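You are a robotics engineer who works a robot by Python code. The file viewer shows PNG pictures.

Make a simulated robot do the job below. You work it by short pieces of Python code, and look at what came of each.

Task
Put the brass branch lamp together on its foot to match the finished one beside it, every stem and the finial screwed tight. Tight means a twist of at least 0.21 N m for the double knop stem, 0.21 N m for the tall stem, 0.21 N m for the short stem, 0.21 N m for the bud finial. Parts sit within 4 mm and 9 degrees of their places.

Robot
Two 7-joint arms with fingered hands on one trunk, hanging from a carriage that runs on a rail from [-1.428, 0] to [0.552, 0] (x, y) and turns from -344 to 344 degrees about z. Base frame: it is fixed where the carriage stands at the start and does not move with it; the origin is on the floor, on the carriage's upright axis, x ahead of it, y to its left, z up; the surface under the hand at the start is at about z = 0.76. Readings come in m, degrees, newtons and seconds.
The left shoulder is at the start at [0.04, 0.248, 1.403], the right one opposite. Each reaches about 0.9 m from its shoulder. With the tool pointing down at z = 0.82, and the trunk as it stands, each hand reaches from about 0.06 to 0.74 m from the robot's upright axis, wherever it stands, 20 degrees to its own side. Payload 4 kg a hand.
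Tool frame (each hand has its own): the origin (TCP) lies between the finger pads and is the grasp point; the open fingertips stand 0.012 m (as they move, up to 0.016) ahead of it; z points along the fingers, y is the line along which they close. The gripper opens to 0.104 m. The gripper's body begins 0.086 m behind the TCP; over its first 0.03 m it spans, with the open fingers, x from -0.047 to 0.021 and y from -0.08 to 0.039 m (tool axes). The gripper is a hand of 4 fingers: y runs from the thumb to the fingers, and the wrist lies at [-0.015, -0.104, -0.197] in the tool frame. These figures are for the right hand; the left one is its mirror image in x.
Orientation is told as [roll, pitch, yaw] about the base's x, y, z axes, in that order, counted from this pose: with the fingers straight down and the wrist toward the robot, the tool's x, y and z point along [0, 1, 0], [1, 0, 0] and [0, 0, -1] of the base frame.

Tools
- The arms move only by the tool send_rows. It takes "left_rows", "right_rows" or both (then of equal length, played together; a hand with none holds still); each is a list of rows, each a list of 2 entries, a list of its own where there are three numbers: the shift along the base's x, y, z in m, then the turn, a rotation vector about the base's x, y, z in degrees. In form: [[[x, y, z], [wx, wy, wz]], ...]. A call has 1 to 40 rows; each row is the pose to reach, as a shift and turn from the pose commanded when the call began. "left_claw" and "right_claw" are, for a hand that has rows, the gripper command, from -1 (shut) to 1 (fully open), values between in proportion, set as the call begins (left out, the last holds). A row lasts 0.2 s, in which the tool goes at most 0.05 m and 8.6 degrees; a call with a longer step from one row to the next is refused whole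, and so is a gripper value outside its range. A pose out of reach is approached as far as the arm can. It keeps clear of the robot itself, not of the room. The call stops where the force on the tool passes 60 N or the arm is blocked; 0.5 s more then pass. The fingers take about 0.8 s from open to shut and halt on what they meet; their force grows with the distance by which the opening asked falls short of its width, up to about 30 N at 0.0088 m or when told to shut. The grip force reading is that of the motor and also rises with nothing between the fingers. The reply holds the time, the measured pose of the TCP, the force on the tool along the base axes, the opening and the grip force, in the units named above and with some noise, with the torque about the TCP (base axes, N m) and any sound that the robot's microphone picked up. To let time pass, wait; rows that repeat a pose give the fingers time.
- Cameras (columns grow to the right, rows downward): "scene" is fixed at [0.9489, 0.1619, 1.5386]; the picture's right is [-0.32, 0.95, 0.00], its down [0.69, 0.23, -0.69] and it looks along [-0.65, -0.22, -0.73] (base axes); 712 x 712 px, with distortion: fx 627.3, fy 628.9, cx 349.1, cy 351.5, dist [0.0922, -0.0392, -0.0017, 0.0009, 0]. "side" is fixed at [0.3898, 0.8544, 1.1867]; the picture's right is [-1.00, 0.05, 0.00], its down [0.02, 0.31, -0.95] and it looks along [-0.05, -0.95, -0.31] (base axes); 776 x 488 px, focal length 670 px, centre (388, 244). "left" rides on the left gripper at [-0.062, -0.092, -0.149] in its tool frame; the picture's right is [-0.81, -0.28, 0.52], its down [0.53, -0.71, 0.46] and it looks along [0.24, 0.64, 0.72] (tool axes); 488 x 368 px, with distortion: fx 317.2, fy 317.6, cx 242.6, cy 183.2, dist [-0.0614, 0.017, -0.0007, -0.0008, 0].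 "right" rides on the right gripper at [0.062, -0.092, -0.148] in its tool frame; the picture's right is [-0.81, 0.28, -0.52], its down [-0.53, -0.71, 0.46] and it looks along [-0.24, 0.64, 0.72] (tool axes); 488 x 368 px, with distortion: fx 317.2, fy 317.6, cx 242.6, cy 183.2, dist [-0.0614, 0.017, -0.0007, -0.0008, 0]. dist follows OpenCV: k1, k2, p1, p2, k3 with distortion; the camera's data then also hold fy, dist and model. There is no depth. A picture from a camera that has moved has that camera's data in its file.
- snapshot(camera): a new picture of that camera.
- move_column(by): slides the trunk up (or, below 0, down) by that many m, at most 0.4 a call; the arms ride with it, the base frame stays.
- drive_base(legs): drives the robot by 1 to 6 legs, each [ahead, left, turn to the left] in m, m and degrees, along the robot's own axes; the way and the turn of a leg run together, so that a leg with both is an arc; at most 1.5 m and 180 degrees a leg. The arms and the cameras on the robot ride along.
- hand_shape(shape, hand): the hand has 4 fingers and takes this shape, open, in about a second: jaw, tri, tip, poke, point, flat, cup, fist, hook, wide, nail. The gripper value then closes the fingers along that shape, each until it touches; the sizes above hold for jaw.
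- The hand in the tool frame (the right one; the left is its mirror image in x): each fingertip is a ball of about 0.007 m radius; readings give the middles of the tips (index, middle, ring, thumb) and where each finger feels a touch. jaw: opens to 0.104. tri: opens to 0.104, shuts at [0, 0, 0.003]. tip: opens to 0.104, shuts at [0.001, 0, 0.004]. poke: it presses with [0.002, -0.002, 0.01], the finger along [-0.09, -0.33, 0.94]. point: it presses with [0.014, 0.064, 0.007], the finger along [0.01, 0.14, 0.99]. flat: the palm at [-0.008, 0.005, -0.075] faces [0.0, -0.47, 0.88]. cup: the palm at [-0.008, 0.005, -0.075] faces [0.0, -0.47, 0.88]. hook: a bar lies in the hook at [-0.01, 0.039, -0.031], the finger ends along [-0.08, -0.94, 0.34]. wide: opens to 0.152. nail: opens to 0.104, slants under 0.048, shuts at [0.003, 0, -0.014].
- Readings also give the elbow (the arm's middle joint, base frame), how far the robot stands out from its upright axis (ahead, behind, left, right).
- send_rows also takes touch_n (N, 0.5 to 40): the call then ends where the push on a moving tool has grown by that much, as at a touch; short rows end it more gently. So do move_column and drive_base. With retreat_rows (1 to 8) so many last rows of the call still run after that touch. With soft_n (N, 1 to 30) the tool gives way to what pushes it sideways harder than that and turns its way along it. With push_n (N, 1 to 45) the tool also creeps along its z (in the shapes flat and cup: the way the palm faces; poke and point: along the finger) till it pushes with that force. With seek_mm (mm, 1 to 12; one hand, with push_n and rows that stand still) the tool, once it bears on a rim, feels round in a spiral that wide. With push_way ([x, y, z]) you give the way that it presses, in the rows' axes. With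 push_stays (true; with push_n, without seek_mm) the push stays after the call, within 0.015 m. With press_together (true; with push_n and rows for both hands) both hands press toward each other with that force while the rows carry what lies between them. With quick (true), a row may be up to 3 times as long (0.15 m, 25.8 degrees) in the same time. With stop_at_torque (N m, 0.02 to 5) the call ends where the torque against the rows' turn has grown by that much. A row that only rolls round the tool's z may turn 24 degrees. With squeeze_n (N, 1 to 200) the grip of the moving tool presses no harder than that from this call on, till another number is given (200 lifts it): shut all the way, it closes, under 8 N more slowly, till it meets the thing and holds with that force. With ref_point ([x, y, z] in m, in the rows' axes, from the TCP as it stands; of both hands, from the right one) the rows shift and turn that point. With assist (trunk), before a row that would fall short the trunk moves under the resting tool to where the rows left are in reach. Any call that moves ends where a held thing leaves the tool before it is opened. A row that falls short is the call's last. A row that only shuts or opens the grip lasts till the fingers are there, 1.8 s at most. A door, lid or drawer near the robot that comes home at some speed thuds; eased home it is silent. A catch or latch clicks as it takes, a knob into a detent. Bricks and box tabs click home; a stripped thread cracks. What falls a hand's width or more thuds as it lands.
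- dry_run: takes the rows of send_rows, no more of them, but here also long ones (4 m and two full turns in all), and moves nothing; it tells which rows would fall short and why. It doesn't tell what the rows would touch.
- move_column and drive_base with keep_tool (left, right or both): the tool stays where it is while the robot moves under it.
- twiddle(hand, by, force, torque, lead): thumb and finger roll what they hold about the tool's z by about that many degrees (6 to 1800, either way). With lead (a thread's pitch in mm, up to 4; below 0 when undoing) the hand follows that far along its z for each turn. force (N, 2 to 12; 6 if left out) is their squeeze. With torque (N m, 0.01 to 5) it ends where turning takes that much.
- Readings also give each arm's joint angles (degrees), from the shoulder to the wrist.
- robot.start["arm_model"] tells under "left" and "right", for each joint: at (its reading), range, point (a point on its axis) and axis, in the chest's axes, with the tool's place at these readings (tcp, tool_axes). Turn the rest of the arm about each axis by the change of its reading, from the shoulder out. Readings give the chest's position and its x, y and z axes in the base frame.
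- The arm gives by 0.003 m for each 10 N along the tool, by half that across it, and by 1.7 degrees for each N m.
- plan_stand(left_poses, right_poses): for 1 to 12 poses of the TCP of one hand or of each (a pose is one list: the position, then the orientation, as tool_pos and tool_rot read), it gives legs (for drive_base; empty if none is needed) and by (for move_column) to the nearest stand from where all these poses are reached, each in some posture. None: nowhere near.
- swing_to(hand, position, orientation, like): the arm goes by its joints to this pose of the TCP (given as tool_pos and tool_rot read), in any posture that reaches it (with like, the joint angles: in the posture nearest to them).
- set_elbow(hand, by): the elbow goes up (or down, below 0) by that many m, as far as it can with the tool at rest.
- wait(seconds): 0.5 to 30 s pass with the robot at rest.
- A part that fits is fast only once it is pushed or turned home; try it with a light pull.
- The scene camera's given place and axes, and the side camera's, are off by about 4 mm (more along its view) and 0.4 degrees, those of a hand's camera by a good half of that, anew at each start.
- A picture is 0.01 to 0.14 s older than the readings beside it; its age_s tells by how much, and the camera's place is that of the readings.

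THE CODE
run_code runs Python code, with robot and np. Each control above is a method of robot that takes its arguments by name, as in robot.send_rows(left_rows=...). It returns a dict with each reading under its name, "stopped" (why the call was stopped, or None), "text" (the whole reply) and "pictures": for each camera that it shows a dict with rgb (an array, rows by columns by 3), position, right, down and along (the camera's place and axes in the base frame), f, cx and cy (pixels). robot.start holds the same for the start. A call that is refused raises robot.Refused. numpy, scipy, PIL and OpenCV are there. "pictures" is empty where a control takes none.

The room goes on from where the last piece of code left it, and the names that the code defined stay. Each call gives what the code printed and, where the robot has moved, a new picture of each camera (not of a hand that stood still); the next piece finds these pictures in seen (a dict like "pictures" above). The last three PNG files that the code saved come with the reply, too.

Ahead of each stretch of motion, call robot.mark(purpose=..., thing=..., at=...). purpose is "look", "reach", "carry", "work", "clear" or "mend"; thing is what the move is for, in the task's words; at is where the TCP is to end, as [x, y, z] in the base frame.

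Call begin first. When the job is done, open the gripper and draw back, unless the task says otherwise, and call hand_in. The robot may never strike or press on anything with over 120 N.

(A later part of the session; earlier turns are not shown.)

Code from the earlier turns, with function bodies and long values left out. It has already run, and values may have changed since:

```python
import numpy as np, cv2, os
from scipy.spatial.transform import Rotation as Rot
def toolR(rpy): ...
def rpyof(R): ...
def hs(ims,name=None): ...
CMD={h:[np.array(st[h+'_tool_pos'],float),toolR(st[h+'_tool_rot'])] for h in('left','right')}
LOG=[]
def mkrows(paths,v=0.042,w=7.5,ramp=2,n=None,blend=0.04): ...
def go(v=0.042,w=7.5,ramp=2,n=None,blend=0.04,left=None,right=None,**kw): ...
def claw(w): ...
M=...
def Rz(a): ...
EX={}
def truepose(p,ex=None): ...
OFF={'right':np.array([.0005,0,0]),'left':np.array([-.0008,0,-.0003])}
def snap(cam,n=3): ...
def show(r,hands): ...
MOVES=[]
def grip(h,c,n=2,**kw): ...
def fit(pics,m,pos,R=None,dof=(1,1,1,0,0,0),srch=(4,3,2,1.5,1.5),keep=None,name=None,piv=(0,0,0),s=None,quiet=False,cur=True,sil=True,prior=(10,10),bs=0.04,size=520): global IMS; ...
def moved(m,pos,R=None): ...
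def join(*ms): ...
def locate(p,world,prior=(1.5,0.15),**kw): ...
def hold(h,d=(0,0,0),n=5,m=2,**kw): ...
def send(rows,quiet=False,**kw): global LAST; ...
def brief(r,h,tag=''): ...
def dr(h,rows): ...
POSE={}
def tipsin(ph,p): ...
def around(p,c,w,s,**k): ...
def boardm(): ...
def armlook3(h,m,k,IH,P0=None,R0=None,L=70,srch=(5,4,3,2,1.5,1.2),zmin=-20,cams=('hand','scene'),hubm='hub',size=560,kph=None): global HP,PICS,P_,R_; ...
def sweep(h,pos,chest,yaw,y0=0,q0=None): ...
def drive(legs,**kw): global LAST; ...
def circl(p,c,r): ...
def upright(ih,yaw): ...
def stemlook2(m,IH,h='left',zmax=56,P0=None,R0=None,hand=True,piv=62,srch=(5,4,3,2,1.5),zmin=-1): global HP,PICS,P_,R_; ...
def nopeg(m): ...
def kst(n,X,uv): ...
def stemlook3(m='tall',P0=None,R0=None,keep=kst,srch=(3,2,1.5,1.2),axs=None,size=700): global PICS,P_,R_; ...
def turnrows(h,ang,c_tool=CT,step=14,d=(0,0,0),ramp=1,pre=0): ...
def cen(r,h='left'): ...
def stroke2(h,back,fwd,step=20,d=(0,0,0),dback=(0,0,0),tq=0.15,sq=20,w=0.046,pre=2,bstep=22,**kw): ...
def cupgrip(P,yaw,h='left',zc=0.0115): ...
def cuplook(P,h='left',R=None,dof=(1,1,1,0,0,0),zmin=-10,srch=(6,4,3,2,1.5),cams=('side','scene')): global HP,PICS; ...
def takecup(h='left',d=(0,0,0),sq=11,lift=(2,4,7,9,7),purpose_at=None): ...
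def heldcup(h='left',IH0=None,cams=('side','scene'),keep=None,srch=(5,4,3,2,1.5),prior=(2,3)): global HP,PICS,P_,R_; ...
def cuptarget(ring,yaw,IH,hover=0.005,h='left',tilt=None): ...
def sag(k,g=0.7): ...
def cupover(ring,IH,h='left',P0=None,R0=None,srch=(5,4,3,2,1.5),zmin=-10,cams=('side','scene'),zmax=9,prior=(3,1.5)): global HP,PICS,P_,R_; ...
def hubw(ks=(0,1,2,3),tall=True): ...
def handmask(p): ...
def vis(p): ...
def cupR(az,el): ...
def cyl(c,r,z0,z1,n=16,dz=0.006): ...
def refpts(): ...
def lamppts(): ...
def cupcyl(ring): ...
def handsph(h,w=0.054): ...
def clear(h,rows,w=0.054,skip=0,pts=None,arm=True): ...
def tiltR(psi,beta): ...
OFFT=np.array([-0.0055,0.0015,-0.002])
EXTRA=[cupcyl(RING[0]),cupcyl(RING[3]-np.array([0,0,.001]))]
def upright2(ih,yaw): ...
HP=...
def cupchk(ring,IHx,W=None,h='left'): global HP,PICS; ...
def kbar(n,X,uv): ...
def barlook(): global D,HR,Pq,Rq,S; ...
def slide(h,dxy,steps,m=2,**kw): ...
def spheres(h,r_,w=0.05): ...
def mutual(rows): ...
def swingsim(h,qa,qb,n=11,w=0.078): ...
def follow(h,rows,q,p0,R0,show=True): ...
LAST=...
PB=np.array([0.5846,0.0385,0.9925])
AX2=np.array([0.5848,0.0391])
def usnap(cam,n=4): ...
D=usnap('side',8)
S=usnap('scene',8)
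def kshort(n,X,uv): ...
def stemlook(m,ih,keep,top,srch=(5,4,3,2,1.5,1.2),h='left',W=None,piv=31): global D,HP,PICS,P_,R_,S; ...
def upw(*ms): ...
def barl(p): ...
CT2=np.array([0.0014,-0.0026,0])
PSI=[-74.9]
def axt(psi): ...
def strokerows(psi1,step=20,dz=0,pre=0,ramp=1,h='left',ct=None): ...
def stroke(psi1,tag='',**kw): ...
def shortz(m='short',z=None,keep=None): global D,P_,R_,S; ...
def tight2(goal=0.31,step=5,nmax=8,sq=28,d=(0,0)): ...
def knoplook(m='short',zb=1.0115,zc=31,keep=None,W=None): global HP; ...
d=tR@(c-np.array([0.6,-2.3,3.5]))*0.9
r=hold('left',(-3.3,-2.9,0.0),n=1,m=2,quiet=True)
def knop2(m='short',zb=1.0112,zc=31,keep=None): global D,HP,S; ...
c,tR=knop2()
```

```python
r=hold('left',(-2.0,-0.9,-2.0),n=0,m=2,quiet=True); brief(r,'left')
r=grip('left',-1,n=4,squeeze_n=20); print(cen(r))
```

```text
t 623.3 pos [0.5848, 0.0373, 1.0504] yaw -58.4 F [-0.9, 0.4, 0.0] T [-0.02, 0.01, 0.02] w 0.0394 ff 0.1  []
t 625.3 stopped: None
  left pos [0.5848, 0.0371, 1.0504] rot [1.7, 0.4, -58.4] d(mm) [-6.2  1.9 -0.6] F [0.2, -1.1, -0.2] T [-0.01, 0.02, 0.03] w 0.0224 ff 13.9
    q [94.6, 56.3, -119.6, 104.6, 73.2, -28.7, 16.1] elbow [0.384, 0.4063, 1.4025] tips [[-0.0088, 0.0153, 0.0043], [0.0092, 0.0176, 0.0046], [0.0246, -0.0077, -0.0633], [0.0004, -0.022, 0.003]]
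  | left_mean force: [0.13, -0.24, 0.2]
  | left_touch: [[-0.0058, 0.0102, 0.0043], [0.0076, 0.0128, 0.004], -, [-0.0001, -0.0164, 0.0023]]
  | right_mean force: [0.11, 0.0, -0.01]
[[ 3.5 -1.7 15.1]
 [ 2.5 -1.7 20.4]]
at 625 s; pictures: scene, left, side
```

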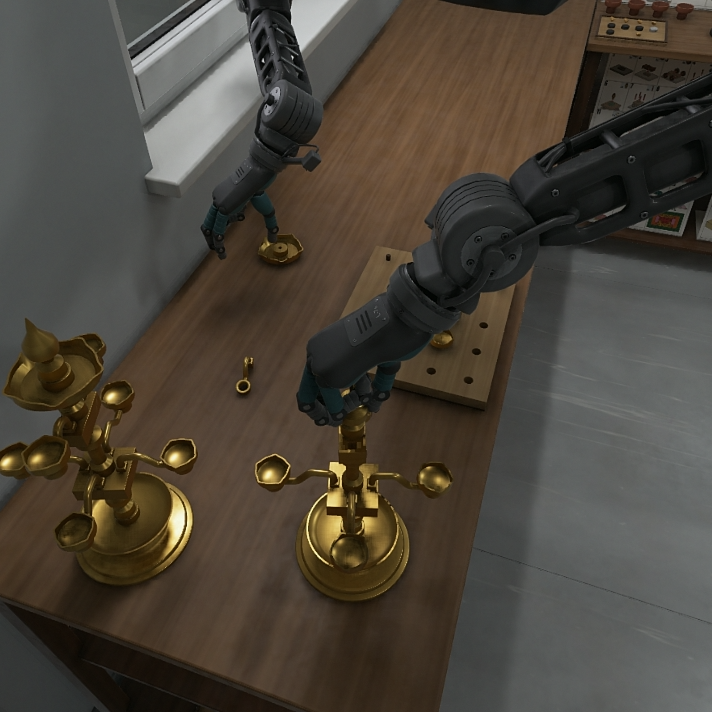

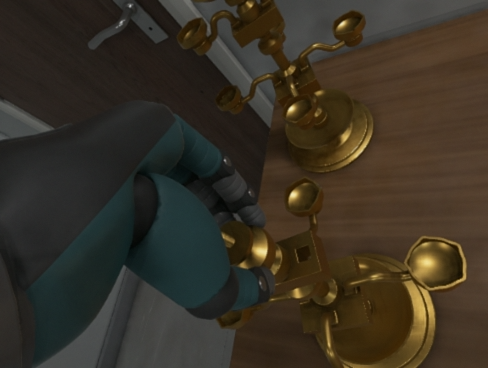

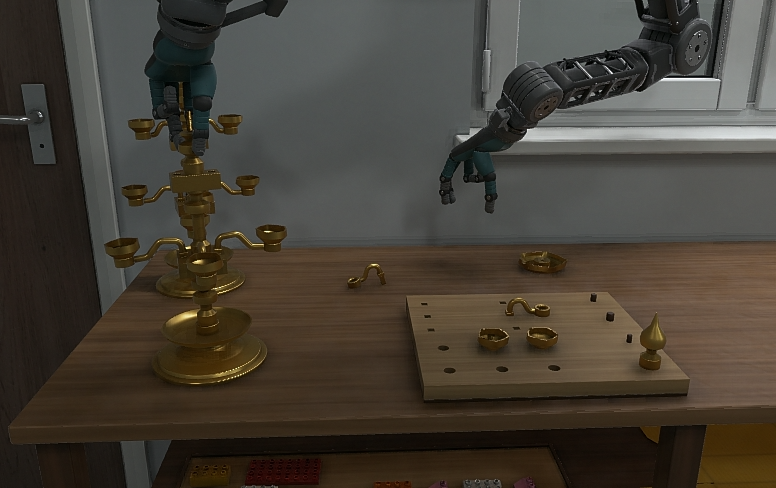

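```python
def axisT(r):
    c=cen(r); c=c[1,:2] if c is not None else np.array([1.5,-2.5]); v=toolR(r['left_tool_rot'])@np.r_[c,0]/1000; F=np.array(r.get('left_mean force',r['left_force']))
    return r['left_torque'][2]-(v[0]*F[1]-v[1]*F[0]),c,F
def tight3(goal=0.30,step=5,nmax=8,sq=22,d=(0,0),fmax=6):
    d=np.array(d,float)
    for i in range(nmax):
        rows=turnrows('left',-step,c_tool=CT2,step=step/1.9,ramp=0); rows[:,0]+=d[0]/1000; rows[:,1]+=d[1]/1000; d=d*0
        r=send({'left':rows},quiet=True,squeeze_n=sq,left_claw=-1); PSI[0]=rpyof(CMD['left'][1])[2]
        T,c,F=axisT(r); print('t',r['clock'],'yaw',r['left_tool_rot'][2],'cmd',round(PSI[0],1),'T axis',round(T,3),'raw',r['left_torque'],'F',F,'centre',c,'w',r['left_width'],'ff',r['left_finger_force'],[l for l in r['text'].split('\n') if 'sound' in l or 'hear' in l or 'short' in l])
        if T>=goal or r['stopped'] or np.hypot(*F[:2])>fmax or c[0]>5.5: break
        if T>goal-0.07: step=min(step,3)
    return r
r=tight3(nmax=6,d=(0.6,0.4)); shortz()
```

```text
t 626.2 yaw -63.2 cmd -63.7 T axis 0.047 raw [0.03, 0.01, 0.05] F [-1.2 -0.1 -0.7] centre [ 1.6 -1.8] w 0.0224 ff 22.3 []
t 627.5 yaw -68.0 cmd -68.7 T axis 0.147 raw [-0.01, 0.0, 0.15] F [-1.5 -0.5  1.1] centre [ 0.7 -1.9] w 0.0189 ff 21.8 []
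t 628.8 yaw -73.0 cmd -73.7 T axis 0.188 raw [0.0, 0.03, 0.19] F [-1.6  0.4 -0.3] centre [-0.2 -1.5] w 0.0183 ff 21.6 []
t 629.6 yaw -77.6 cmd -78.7 T axis 0.227 raw [-0.01, -0.04, 0.23] F [-2.1 -0.5  0.2] centre [-0.2 -1.6] w 0.0184 ff 22.2 []
t 630.3 yaw -82.7 cmd -83.7 T axis 0.28 raw [-0.03, -0.02, 0.28] F [ 0.   0.1 -0.8] centre [-0.2 -1.6] w 0.0184 ff 22.1 []
t 631.1 yaw -85.7 cmd -86.7 T axis 0.349 raw [0.0, -0.02, 0.35] F [-0.8  1.3  0.4] centre [-0.2 -1.6] w 0.0184 ff 22.1 []
gap mm 0.12 x 0.5856 lean -0.1 bar yaw 17.7 [-0.2  0.1  0. ]
at 631 s; pictures: scene, left, side, a.png
```

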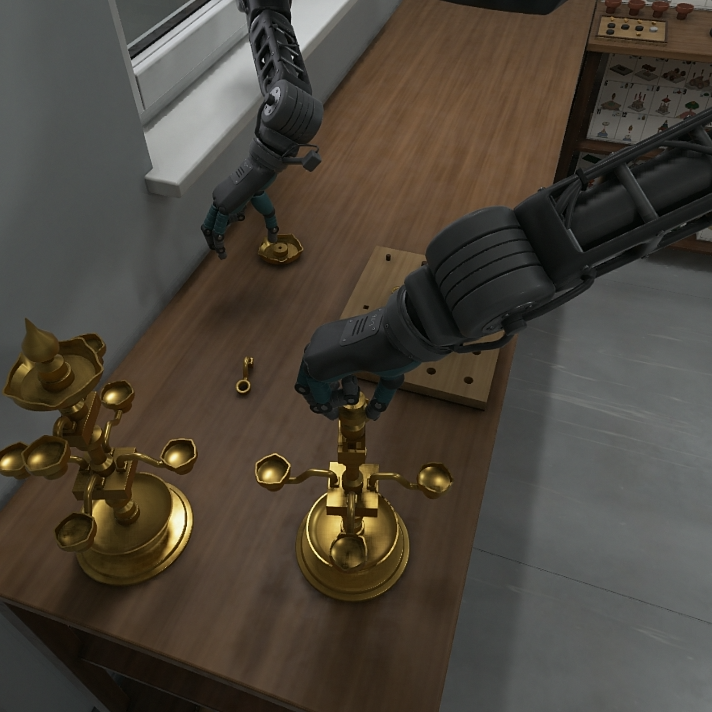

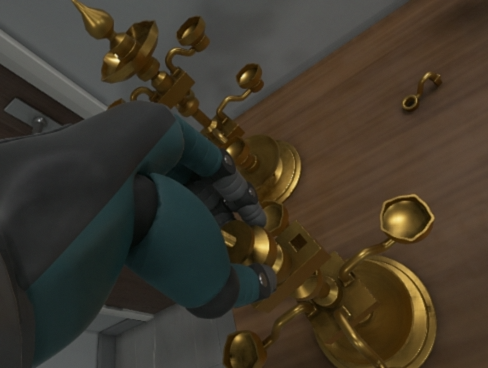

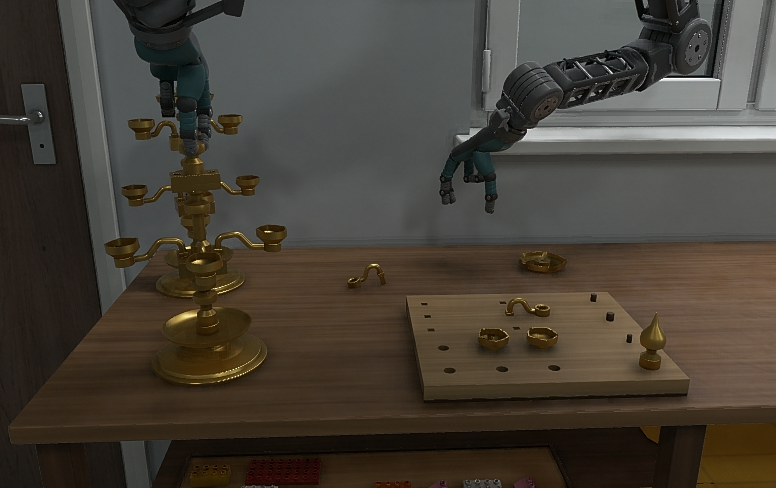

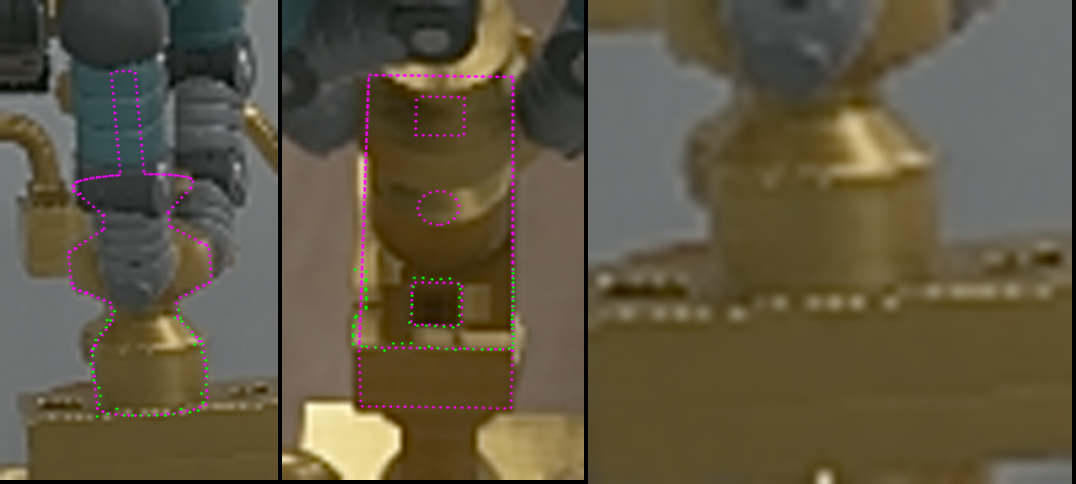

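```python
RB=Rz(17.7); ZSH=1.0108
EXTRA[-1]=np.vstack([np.array([[x,y,z] for x in np.linspace(-.029,.029,9) for y in(-.013,0,.013) for z in(0,.009,.018)])@RB.T+PB]); EXTRA.append(np.vstack(moved('short',np.r_[AX2,ZSH])['prims']))
S=snap('scene',8); D=snap('side',8); HL=snap('left',3); HR=snap('right',3)
print(POSE['S'][0],Rot.from_matrix(POSE['S'][1]).as_euler('xyz',degrees=True))
PS_,RS_=fit([S,D],'sarm',*POSE['S'],dof=(1,1,1,1,1,1),piv=(24,0,5),srch=(4,3,2,1.5,1.2),size=500,prior=(2,3)); A=IMS[:]
print('ring centre',PS_+RS_@[.048,0,.005],'lowest',[round((q@RS_.T+PS_)[:,2].min(),4) for q in (M['sarm']['prims'][0],M['sarm']['prims'][-1])])
PB_,RB_=fit([S,D],'sarm',*POSE['B'],dof=(1,1,1,1,1,1),piv=(24,0,5),srch=(4,3,2,1.5,1.2),size=400,prior=(2,3),keep=lambda n,X,uv:X[:,2]>0.3)
hs(A+IMS,'a.png')
for i,(pre,rows_,kw,r) in enumerate(MOVES):
    for h in rows_:
        if kw.get(h+'_claw')==-1 and r[h+'_tool_pos'][2]<0.81 and r['clock']<300: print(i,h,r['clock'],r[h+'_tool_pos'],r[h+'_tool_rot'],kw.get('squeeze_n'),r[h+'_width'],r.get(h+'_touch'))
```

```text
[ 0.3482 -0.2189  0.7773] [-2.2986 14.9503 13.1202]
fit pos [ 0.3481 -0.2189  0.7769] rpy [-1.6 15.  12.8] n [101, 119] bias [0.07 0.05] med 0.24 sd [0.17 0.21 0.21 0.91 0.52 0.54]
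ring centre [ 0.3945 -0.2082  0.7693] lowest [np.float64(0.7763), np.float64(0.7614)]
fit pos [ 0.1687 -0.0297  0.7826] rpy [  -1.1   -1.8 -179. ] n [9, 105] bias [-0.01 -0.18] med 0.33 sd [0.3  0.77 0.4  1.53 0.76 1.18]
33 right 151.6 [0.2293, -0.1941, 0.7758] [0.1, -0.2, 2.4] 25 0.0475 [[0.0077, 0.0278, 0.0045], [-0.0088, 0.027, 0.0046], None, [-0.0003, -0.0309, 0.0029]]
42 right 169.2 [0.4244, 0.056, 0.7793] [0.1, -2.4, 4.3] 20 0.0016 [[0.0054, 0.0016, 0.008], [-0.0073, 0.0021, 0.0098], None, [-0.0029, -0.005, 0.0079]]
46 right 175.6 [0.4164, 0.0313, 0.7758] [-0.1, -5.3, -12.8] 9 0.0039 [[0.0093, 0.0025, 0.0022], [-0.0093, 0.0023, 0.0026], None, [-0.0024, -0.0086, 0.0006]]
58 left 202.0 [0.0966, 0.0144, 0.7969] [0.5, 0.5, -80.2] 13 0.0135 [[-0.0069, 0.0081, 0.0047], [0.0046, 0.0084, 0.0046], None, [-0.0017, -0.0139, 0.0062]]
70 left 231.1 [0.2179, -0.0771, 0.7949] [0.4, 0.6, -88.0] 13 0.0146 [[-0.0066, 0.0103, 0.0052], [0.004, 0.0082, 0.0032], None, [-0.001, -0.01, 0.0035]]
73 left 236.0 [0.2732, -0.076, 0.8062] [0.2, 0.1, -89.0] 10 0.002 [[-0.0091, 0.003, 0.0025], [0.0089, 0.0047, 0.0024], None, [0.0004, -0.004, 0.0013]]
80 left 250.3 [0.2389, -0.0452, 0.7965] [0.4, 0.2, -14.6] 13 0.0127 [[-0.0063, 0.01, 0.0059], [0.0075, 0.0103, 0.0034], None, [0.0004, -0.0084, 0.0033]]
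91 left 277.5 [0.0937, -0.2014, 0.7717] [0.4, 0.1, -78.0] 14 0.0127 [[-0.0059, 0.0084, 0.005], [0.0071, 0.0092, 0.0039], None, [0.0007, -0.0105, 0.0021]]
at 631 s; pictures: a.png
```

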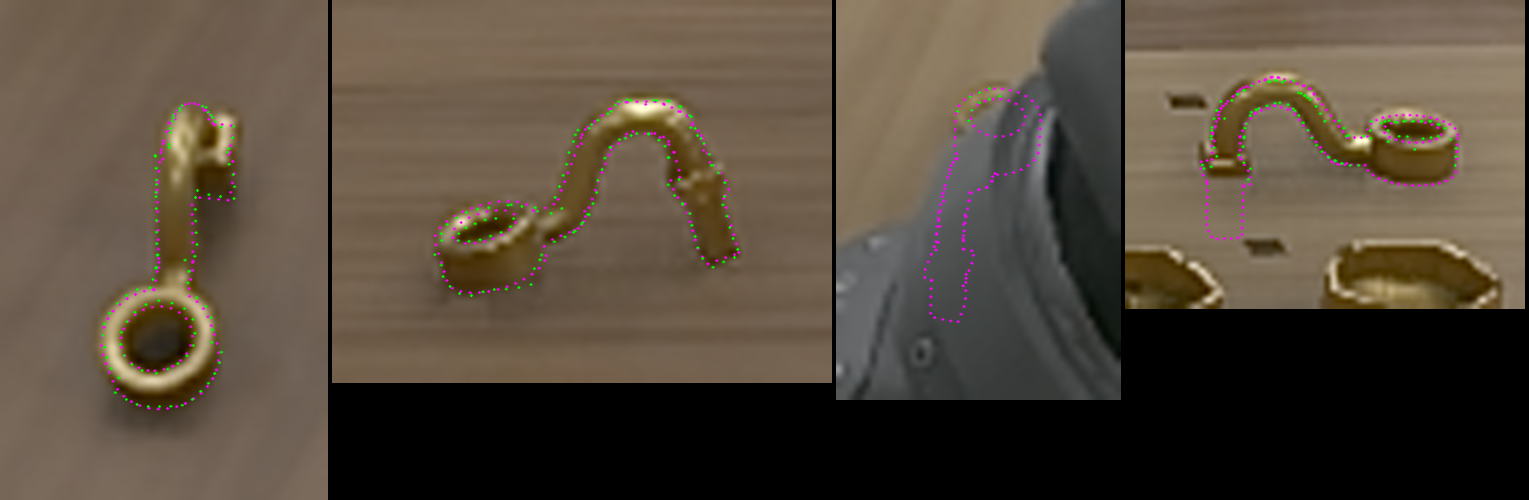

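```python
def ringgrip(P,R,L=48,alpha=100,zc=6.0,off=OFFT):
    """hand pose for the ring grip: tool z against the ring's axis, rod at alpha from the finger direction"""
    Rg=R@toolR((0,0,180+alpha)); rc=P+R@[L/1000,0,.005]
    return rc-Rg@[-.0005,-.001,zc/1000]-off,Rg
RSg=Rz(12.8)@Rot.from_euler('y',14,degrees=True).as_matrix()
pg,Rg=ringgrip(PS_+RS_@[.048,0,.005]-RSg@[.048,0,.005],RSg); print(pg,rpyof(Rg))
p0=CMD['left'][0].copy()
path=[(p0+[0,0,0.056],None,0.02),(np.array([0.52,-0.04,1.10]),(0,0,-78),0.05),(pg-Rg[:,2]*0.11,Rg,0.07),(pg-Rg[:,2]*0.026,Rg)]
rows=mkrows({'left':path},0.042,7.5,2)['left']; print((p0+rows[:,:3]).round(3))
t=dr('left',rows); o=clear('left',rows,w=0.046)
ch=LAST['chest position']; q2,E=follow('left',rows,np.array(LAST['left_joint angles']),p0,CMD['left'][1],show=False); print(LAST['left_joint angles'],E.round(2)[::3])
```

```text
[ 0.4023 -0.2101  0.777 ] [-13.7955   2.4077 -67.4913]
[[ 0.59   0.036  1.064]
 [ 0.59   0.036  1.09 ]
 [ 0.569  0.013  1.105]
 [ 0.543 -0.016  1.101]
 [ 0.52  -0.044  1.087]
 [ 0.504 -0.069  1.061]
 [ 0.491 -0.092  1.032]
 [ 0.478 -0.115  1.002]
 [ 0.466 -0.137  0.972]
 [ 0.453 -0.16   0.942]
 [ 0.441 -0.181  0.911]
 [ 0.429 -0.196  0.877]
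 [ 0.418 -0.206  0.84 ]
 [ 0.412 -0.208  0.815]
 [ 0.408 -0.209  0.802]]
15 every row is in reach
lamp [  3  13  13  44  72  89  92  93 101 103 104 105  93  82  78] 
  by [19 19 19 19 19 19 35 35 36 41 41 35 40 40 40] 
 ref 74.0 wall 175.0 q [  58.    9. -116.   63.   70.  -14.   24.]
[87.2, 55.3, -109.9, 94.3, 112.6, -36.9, -45.4] [[0.39 0.4  1.39]
 [0.39 0.39 1.41]
 [0.42 0.32 1.38]
 [0.43 0.25 1.32]
 [0.4  0.18 1.25]]
at 631 s; pictures: scene, side
```

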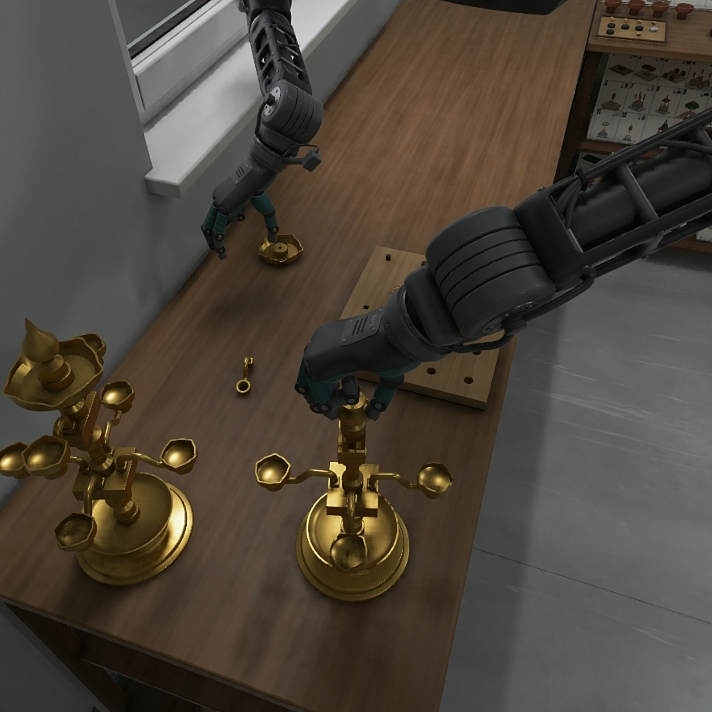

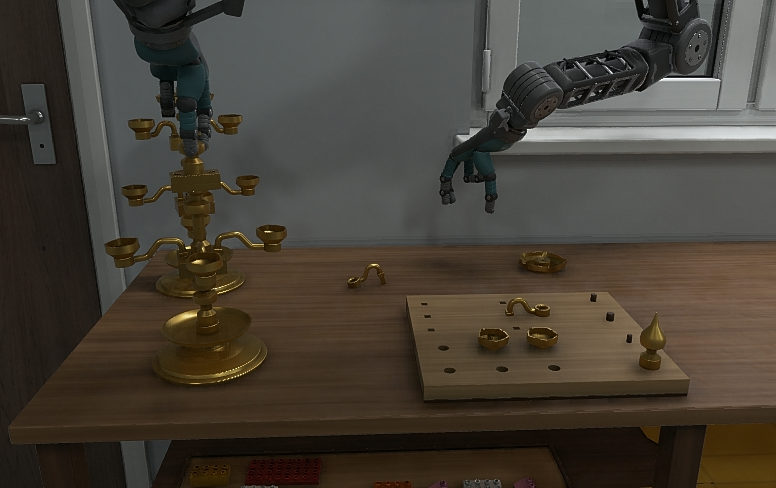

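```python
robot.mark(purpose='clear',thing='short stem',at=[0.56,0.01,1.11])
r=grip('left',claw(0.046),n=1,quiet=True); brief(r,'left'); print(r.get('left_touch'))
if r['left_width']>0.04 and r.get('left_touch') is None:
    r=go(left=[(p0+[0,0,0.064],None,0.015),(np.array([0.535,-0.02,1.112]),(0,0,-78))],quiet=True); brief(r,'left')
    r=robot.set_elbow(hand='left',by=-0.2); LAST={**LAST,**r}; LOG.append(r); show(r,['left'])
    S=usnap('scene',8); D=usnap('side',8)
    Pk,Rk=fit([S,D],'bar',PB,RB,dof=(1,1,1,0,0,1),srch=(3,2,1.5,1.2),prior=(1,5),size=480,keep=lambda n,X,uv:(X[:,0]>12)|((n=='side')&(X[:,1]>12))); A=IMS[:]
    Pq,Rq=fit([D],'short',np.r_[AX2+[0.0005,0],ZSH],np.eye(3),dof=(1,0,1,0,1,0),srch=(3,2,1.5,1.2),prior=(2,1.5),size=480); hs(A+IMS,'a.png')
```

```text
t 632.3 pos [0.5853, 0.0386, 1.0509] yaw -86.3 F [1.7, 0.6, -0.9] T [-0.01, 0.0, 0.0] w 0.047 ff 0.1  []
None
 t 634.0 pos [0.531, -0.0174, 1.1143] yaw -77.6 F [0.2, 0.0, 0.1] T [0.01, 0.01, 0.02] w 0.0472 ff 0.0  []
t 636.4 stopped: None
  left pos [0.531, -0.0177, 1.1143] rot [0.4, -0.1, -77.6] d(mm) [-4.   2.3  2.3] F [0.4, -0.1, -0.2] T [0.04, 0.02, 0.03] w 0.0472 ff 0.0
    q [39.1, 45.5, -41.9, 109.7, 69.2, -70.0, -15.3] elbow [0.3398, 0.3795, 1.2285] tips [[-0.0088, 0.0303, 0.0038], [0.0096, 0.0294, 0.0032], [0.0251, -0.0067, -0.056], [0.0004, -0.0309, 0.0035]]
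fit pos [0.5847 0.0385 0.9922] rpy [ 0.   0.  16.9] n [102, 104] bias [ 0.36 -0.09] med 0.26 sd [0.15 0.27 0.16 0.66]
fit pos [0.5854 0.0391 1.0114] rpy [ 0.  -0.3  0. ] n [151] bias [0.12] med 0.29 sd [0.22 0.15 0.29]
at 636 s; pictures: scene, left, side, a.png
```

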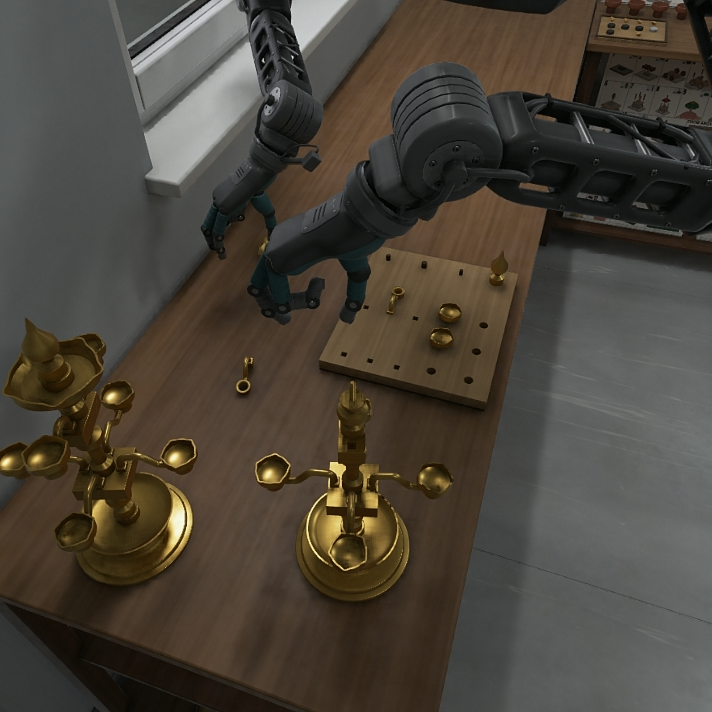

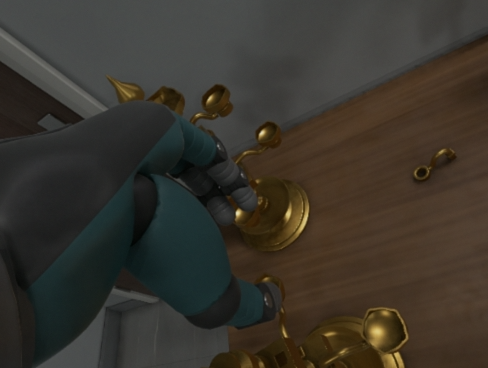

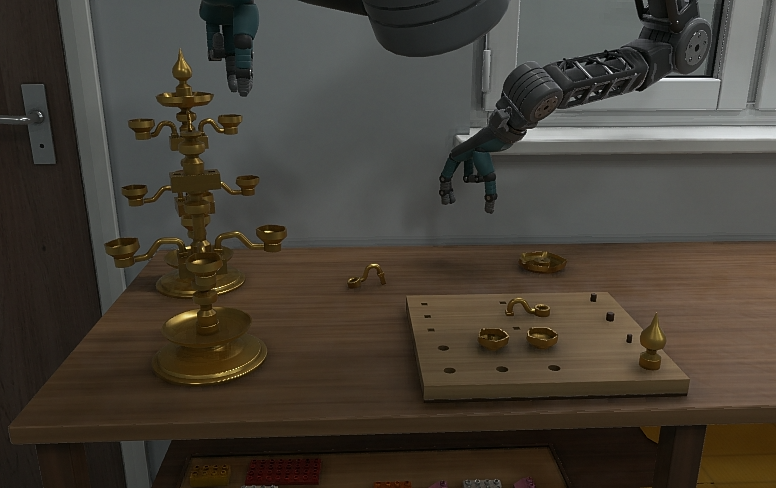

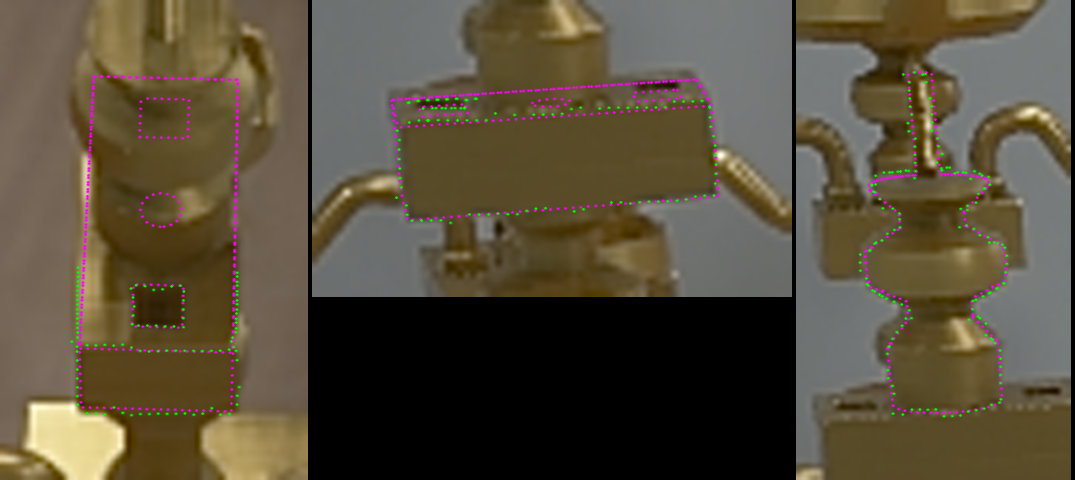

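```python
PB=np.array([0.5847,0.0385,0.9924]); RB=Rz(17.8)
for q in M['sarm']['prims']: print((q.min(0)*1000).round(1),(q.max(0)*1000).round(1))
OFF['left']=OFFT.copy(); p0=CMD['left'][0].copy()
path=[(pg-Rg[:,2]*0.12,Rg,0.07),(pg-Rg[:,2]*0.026,Rg)]
rows=mkrows({'left':path},0.042,7.5,2)['left']
t=dr('left',rows); o=clear('left',rows,w=0.046)
if 'every row' in t and o[:,0].min()>12:
    robot.mark(purpose='reach',thing='short arm on the table',at=list(map(float,pg)))
    r=send({'left':rows},left_claw=claw(0.036))
    HP=snap('left',3); D=snap('side',4); S=snap('scene',3)
    Ph,Rh=fit([HP],'sarm',PS_,RS_,dof=(1,1,1,0,0,0),srch=(7,5,4,3,2,1.5),prior=(3,2),size=520,keep=vis(HP))
    tp,tR=truepose(HP); c=tR.T@(Ph+Rh@[.048,0,.005]-tp)*1000; print('ring in tool',c.round(1))
    hs(IMS+[around(p,PS_+RS_@[.048,0,.02],30,8.5,lines=tipsin(HP,p)) for p in(D,S)],'a.png')
```

```text
[-3.5 -3.5 -0.5] [ 3.5  3.5 15.5]
[-3.5 -3.5  8.5] [ 5.   3.5 20.5]
[-2.  -3.5 13.5] [ 9.   3.5 24.5]
[ 2.  -3.5 17.5] [15.5  3.5 26.8]
[ 8.5 -3.5 17. ] [22.5  3.5 26.8]
[15.5 -3.5  2.3] [33.   3.5 24. ]
[26.  -3.5  1.8] [39.5  3.5  9.3]
[ 36.8 -11.2   0. ] [59.2 11.2 10. ]
[-5.1 -5.1  0. ] [5.1 5.1 3. ]
[ -3.7  -3.7 -15. ] [3.7 3.7 0. ]
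12 every row is in reach
lamp [ 62  71  84  88  90 100 107 112 108  94  83  78] 
  by [19 19 19 35 35 36 40 41 35 41 41 41] 
 ref 74.0 wall 177.0 q [ 26.   9. -60.  65.  47. -40.  -8.]
t 639.2 stopped: None
  left pos [0.4035, -0.2071, 0.8012] rot [-13.3, 2.4, -67.0] d(mm) [-4.9  1.6 -1. ] F [-0.8, 0.5, -0.6] T [-0.02, 0.02, -0.03] w 0.035 ff 0.1
    q [26.0, 9.0, -59.6, 65.5, 45.9, -40.3, -7.3] elbow [0.2692, 0.1996, 1.1169] tips [[-0.0093, 0.0252, 0.0038], [0.0091, 0.0248, 0.0036], [0.0248, -0.0069, -0.0541], [-0.0007, -0.0253, 0.0029]]
fit pos [ 0.3463 -0.2181  0.7798] rpy [-1.6 15.  12.8] n [181] bias [0.39] med 0.29 sd [0.1  0.37 0.82]
ring in tool [-2.7 -2.6 29.5]
at 639 s; pictures: scene, left, side, a.png
```

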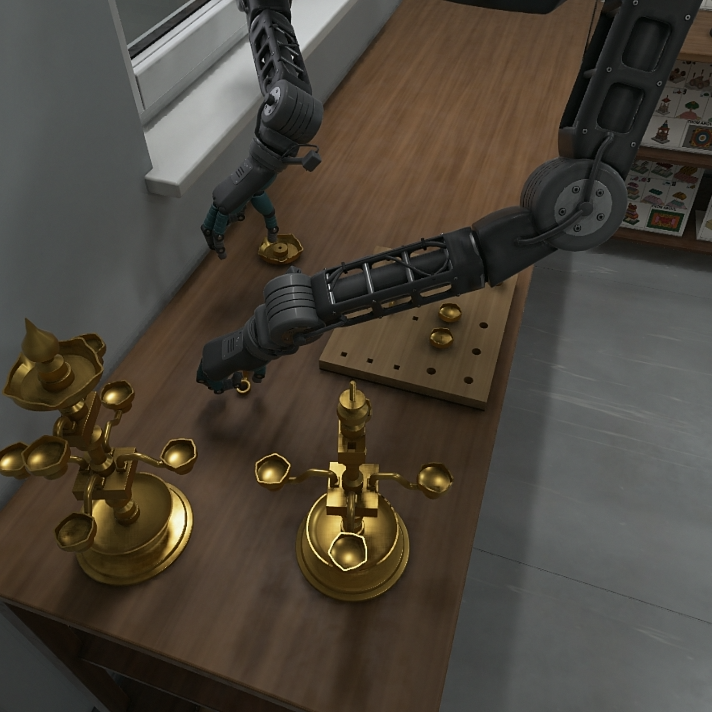

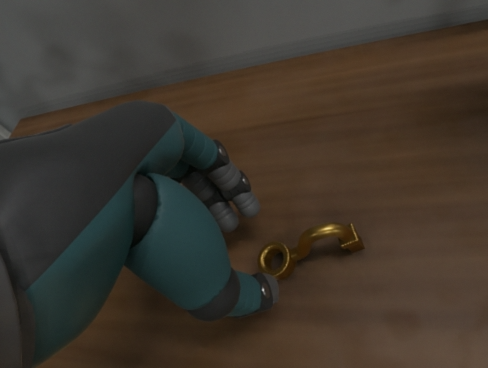

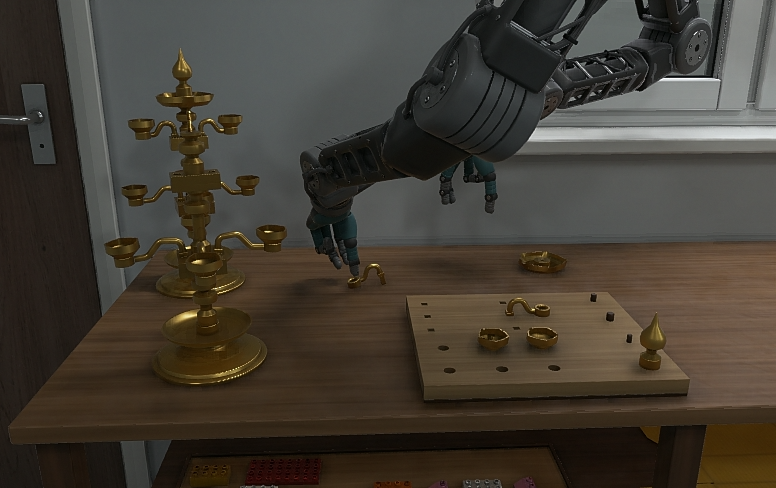

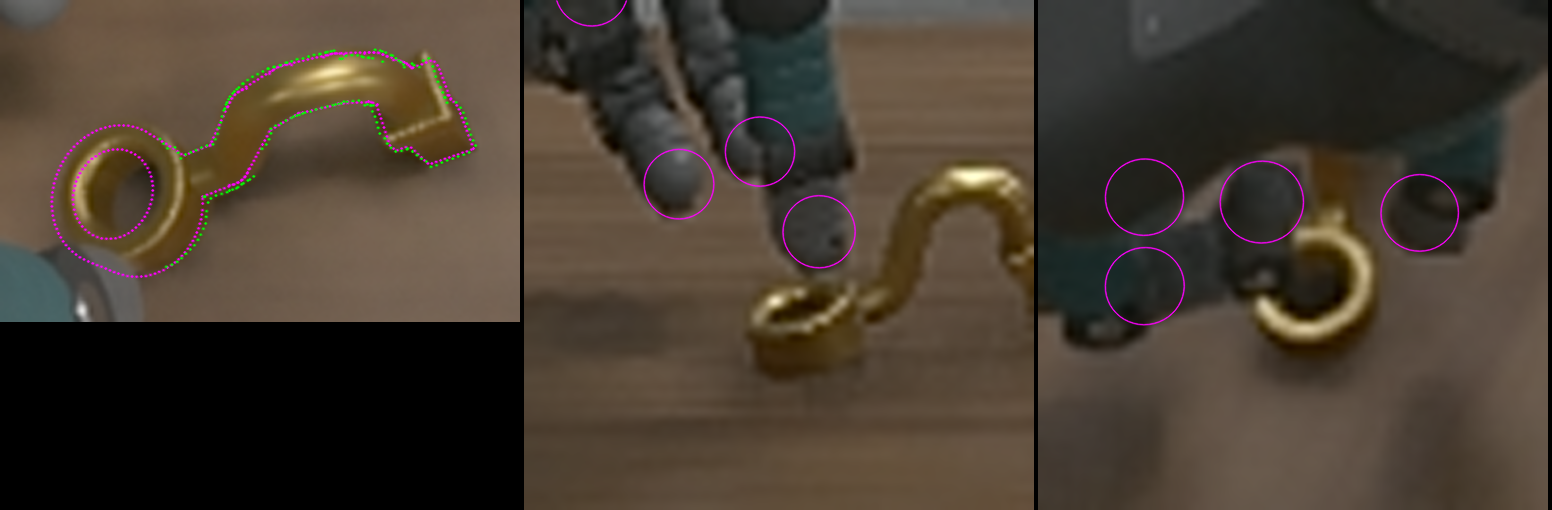

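```python
d=tR@(np.r_[c[:2]*0.8,30.3]-np.array([-0.5,-1,6.0])); print(d)
n=6; w_=np.linspace(1,0.2,n); s=np.cumsum(w_)/w_.sum(); rows=np.zeros((n,6)); dl=d-tR[:,2]*(d@tR[:,2]); rows[:,:3]=(np.outer(s,d-dl)+np.outer(np.minimum(1,s*1.5),dl))/1000
r=send({'left':rows},quiet=True); brief(r,'left'); print(r.get('left_touch'))
def armlk(P,R,cams=('side','scene'),dof=(1,1,1,0,0,0),w=26):
    global HP,D,S,Ph,Rh
    HP=snap('left',3); D=snap('side',4); S=snap('scene',3)
    Ph,Rh=fit([HP],'sarm',P,R,dof=dof,piv=(48,0,5),srch=(7,5,4,3,2,1.5),prior=(2,3),size=520,keep=lambda n,X,uv:vis(HP)(n,X,uv)|((X[:,0]<38)&(uv[:,0]>275)))
    tp,tR=truepose(HP); c=tR.T@(Ph+Rh@[.048,0,.005]-tp)*1000; print('ring in tool',c.round(1))
    hs(IMS+[around(p,P+R@[.042,0,.008],w,260/w,gain=1.5,lines=tipsin(HP,p)) for p in(D,S)],'a.png'); return c,tR
c,tR=armlk(Ph,Rh)
```

```text
[ -7.4651  -0.8977 -23.1952]
 t 640.8 pos [0.3968, -0.2072, 0.7785] yaw -67.0 F [-0.6, 0.1, -0.3] T [-0.04, 0.01, 0.01] w 0.035 ff 0.2  []
None
fit pos [ 0.346  -0.2173  0.7799] rpy [-1.6 15.  12.8] n [171] bias [0.3] med 0.28 sd [0.09 0.36 0.69]
ring in tool [-1.  -2.4  5.2]
at 641 s; pictures: scene, left, side, a.png
```

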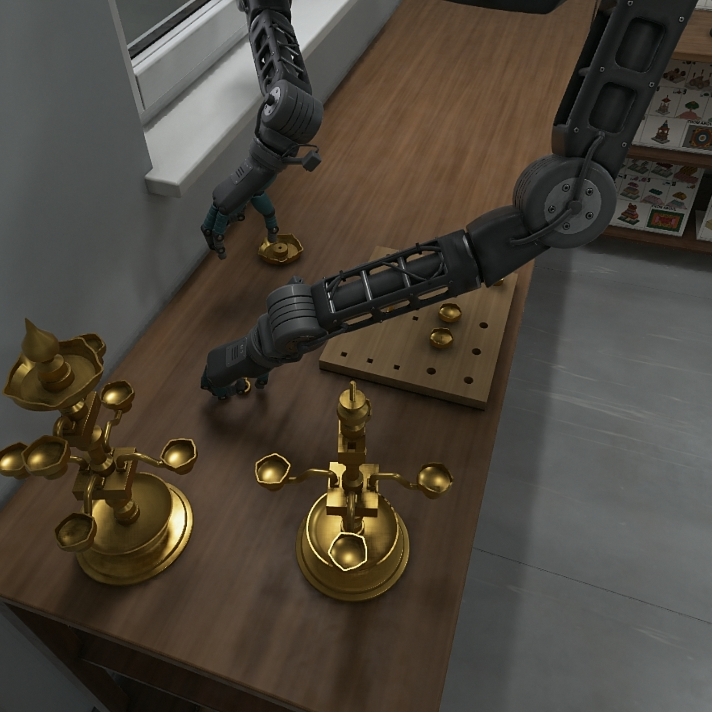

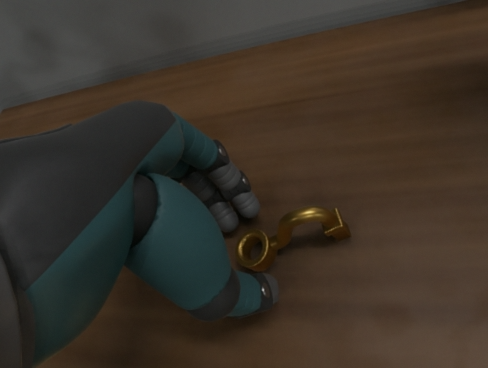

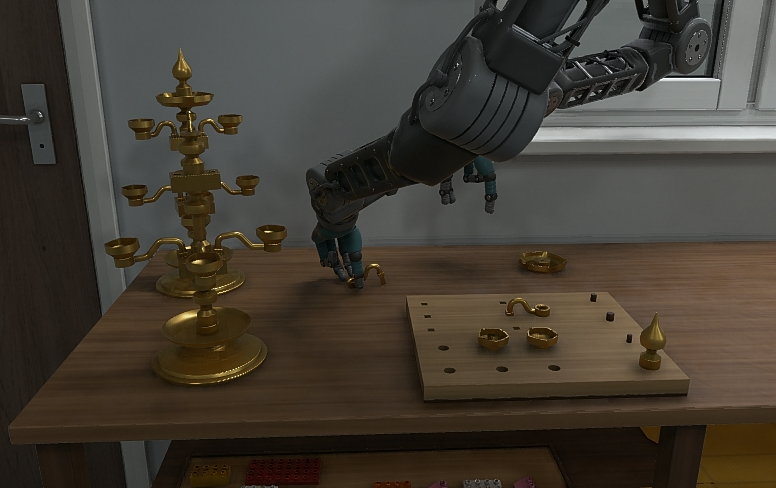

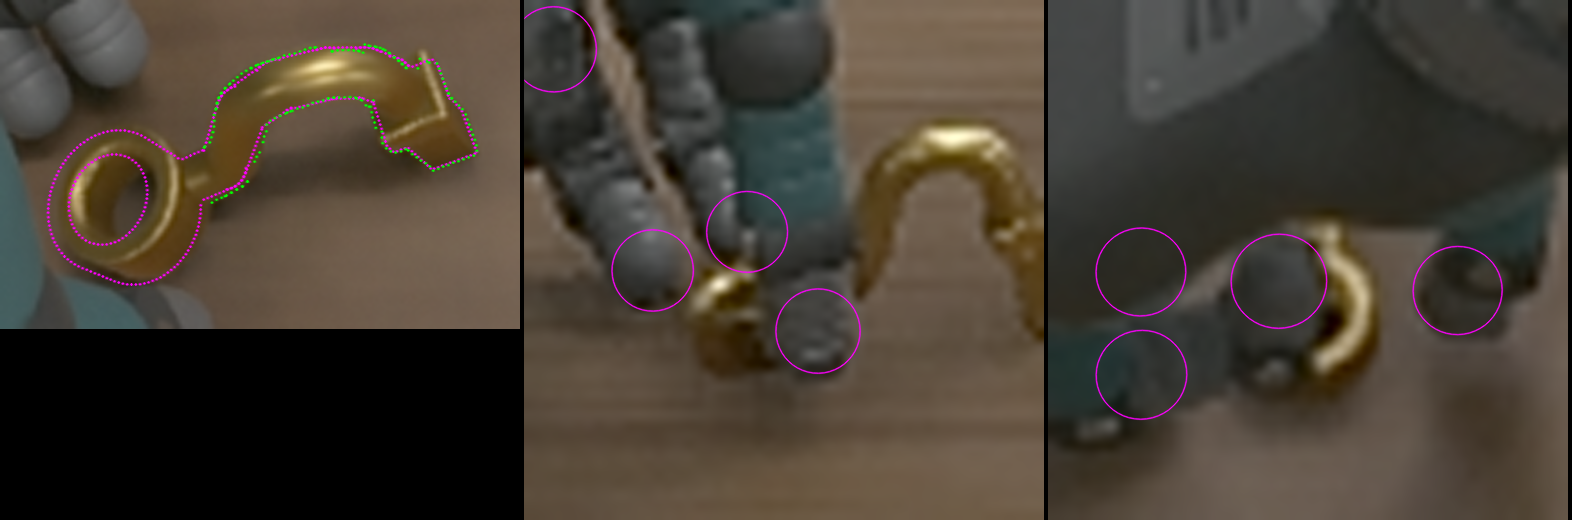

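```python
r=hold('left',(0.1,-0.3,-1.7),n=0,m=2,quiet=True,touch_n=2.5); brief(r,'left'); print(r.get('left_touch'))
r=grip('left',-1,n=4,squeeze_n=13); print(cen(r))
c,tR=armlk(PS_,RS_,dof=(1,1,1,1,1,1))
```

```text
t 641.6 pos [0.3975, -0.2083, 0.7755] yaw -67.0 F [0.4, 0.0, -0.3] T [-0.02, -0.01, 0.01] w 0.035 ff 0.1  []
None
t 643.5 stopped: None
  left pos [0.3976, -0.208, 0.7756] rot [-13.3, 2.4, -67.0] d(mm) [-3.5  1.9 -1.7] F [0.2, -0.1, 0.0] T [0.02, 0.03, -0.02] w 0.0118 ff 9.0
    q [25.6, 6.5, -60.1, 59.7, 47.2, -36.7, -10.5] elbow [0.2642, 0.1877, 1.1177] tips [[-0.009, 0.0154, 0.0037], [0.008, 0.0112, 0.0029], [0.025, -0.0069, -0.0623], [0.0001, -0.0136, 0.0025]]
  | left_mean force: [0.12, 0.1, 0.12]
  | left_touch: [[-0.0066, 0.0105, 0.0037], [0.0057, 0.0078, 0.0032], -, [-0.0015, -0.0093, 0.002]]
  | right_mean force: [0.0, -0.13, -0.4]
[[-2.2  1.1 10.4]
 [-3.5  1.2 15.2]]
fit pos [ 0.3449 -0.2175  0.7774] rpy [ 2.2 16.7 10.3] n [188] bias [0.27] med 0.27 sd [0.09 0.43 0.77 0.29 0.36 0.3 ]
ring in tool [-2.3 -0.6  7.6]
at 644 s; pictures: scene, left, side, a.png
```

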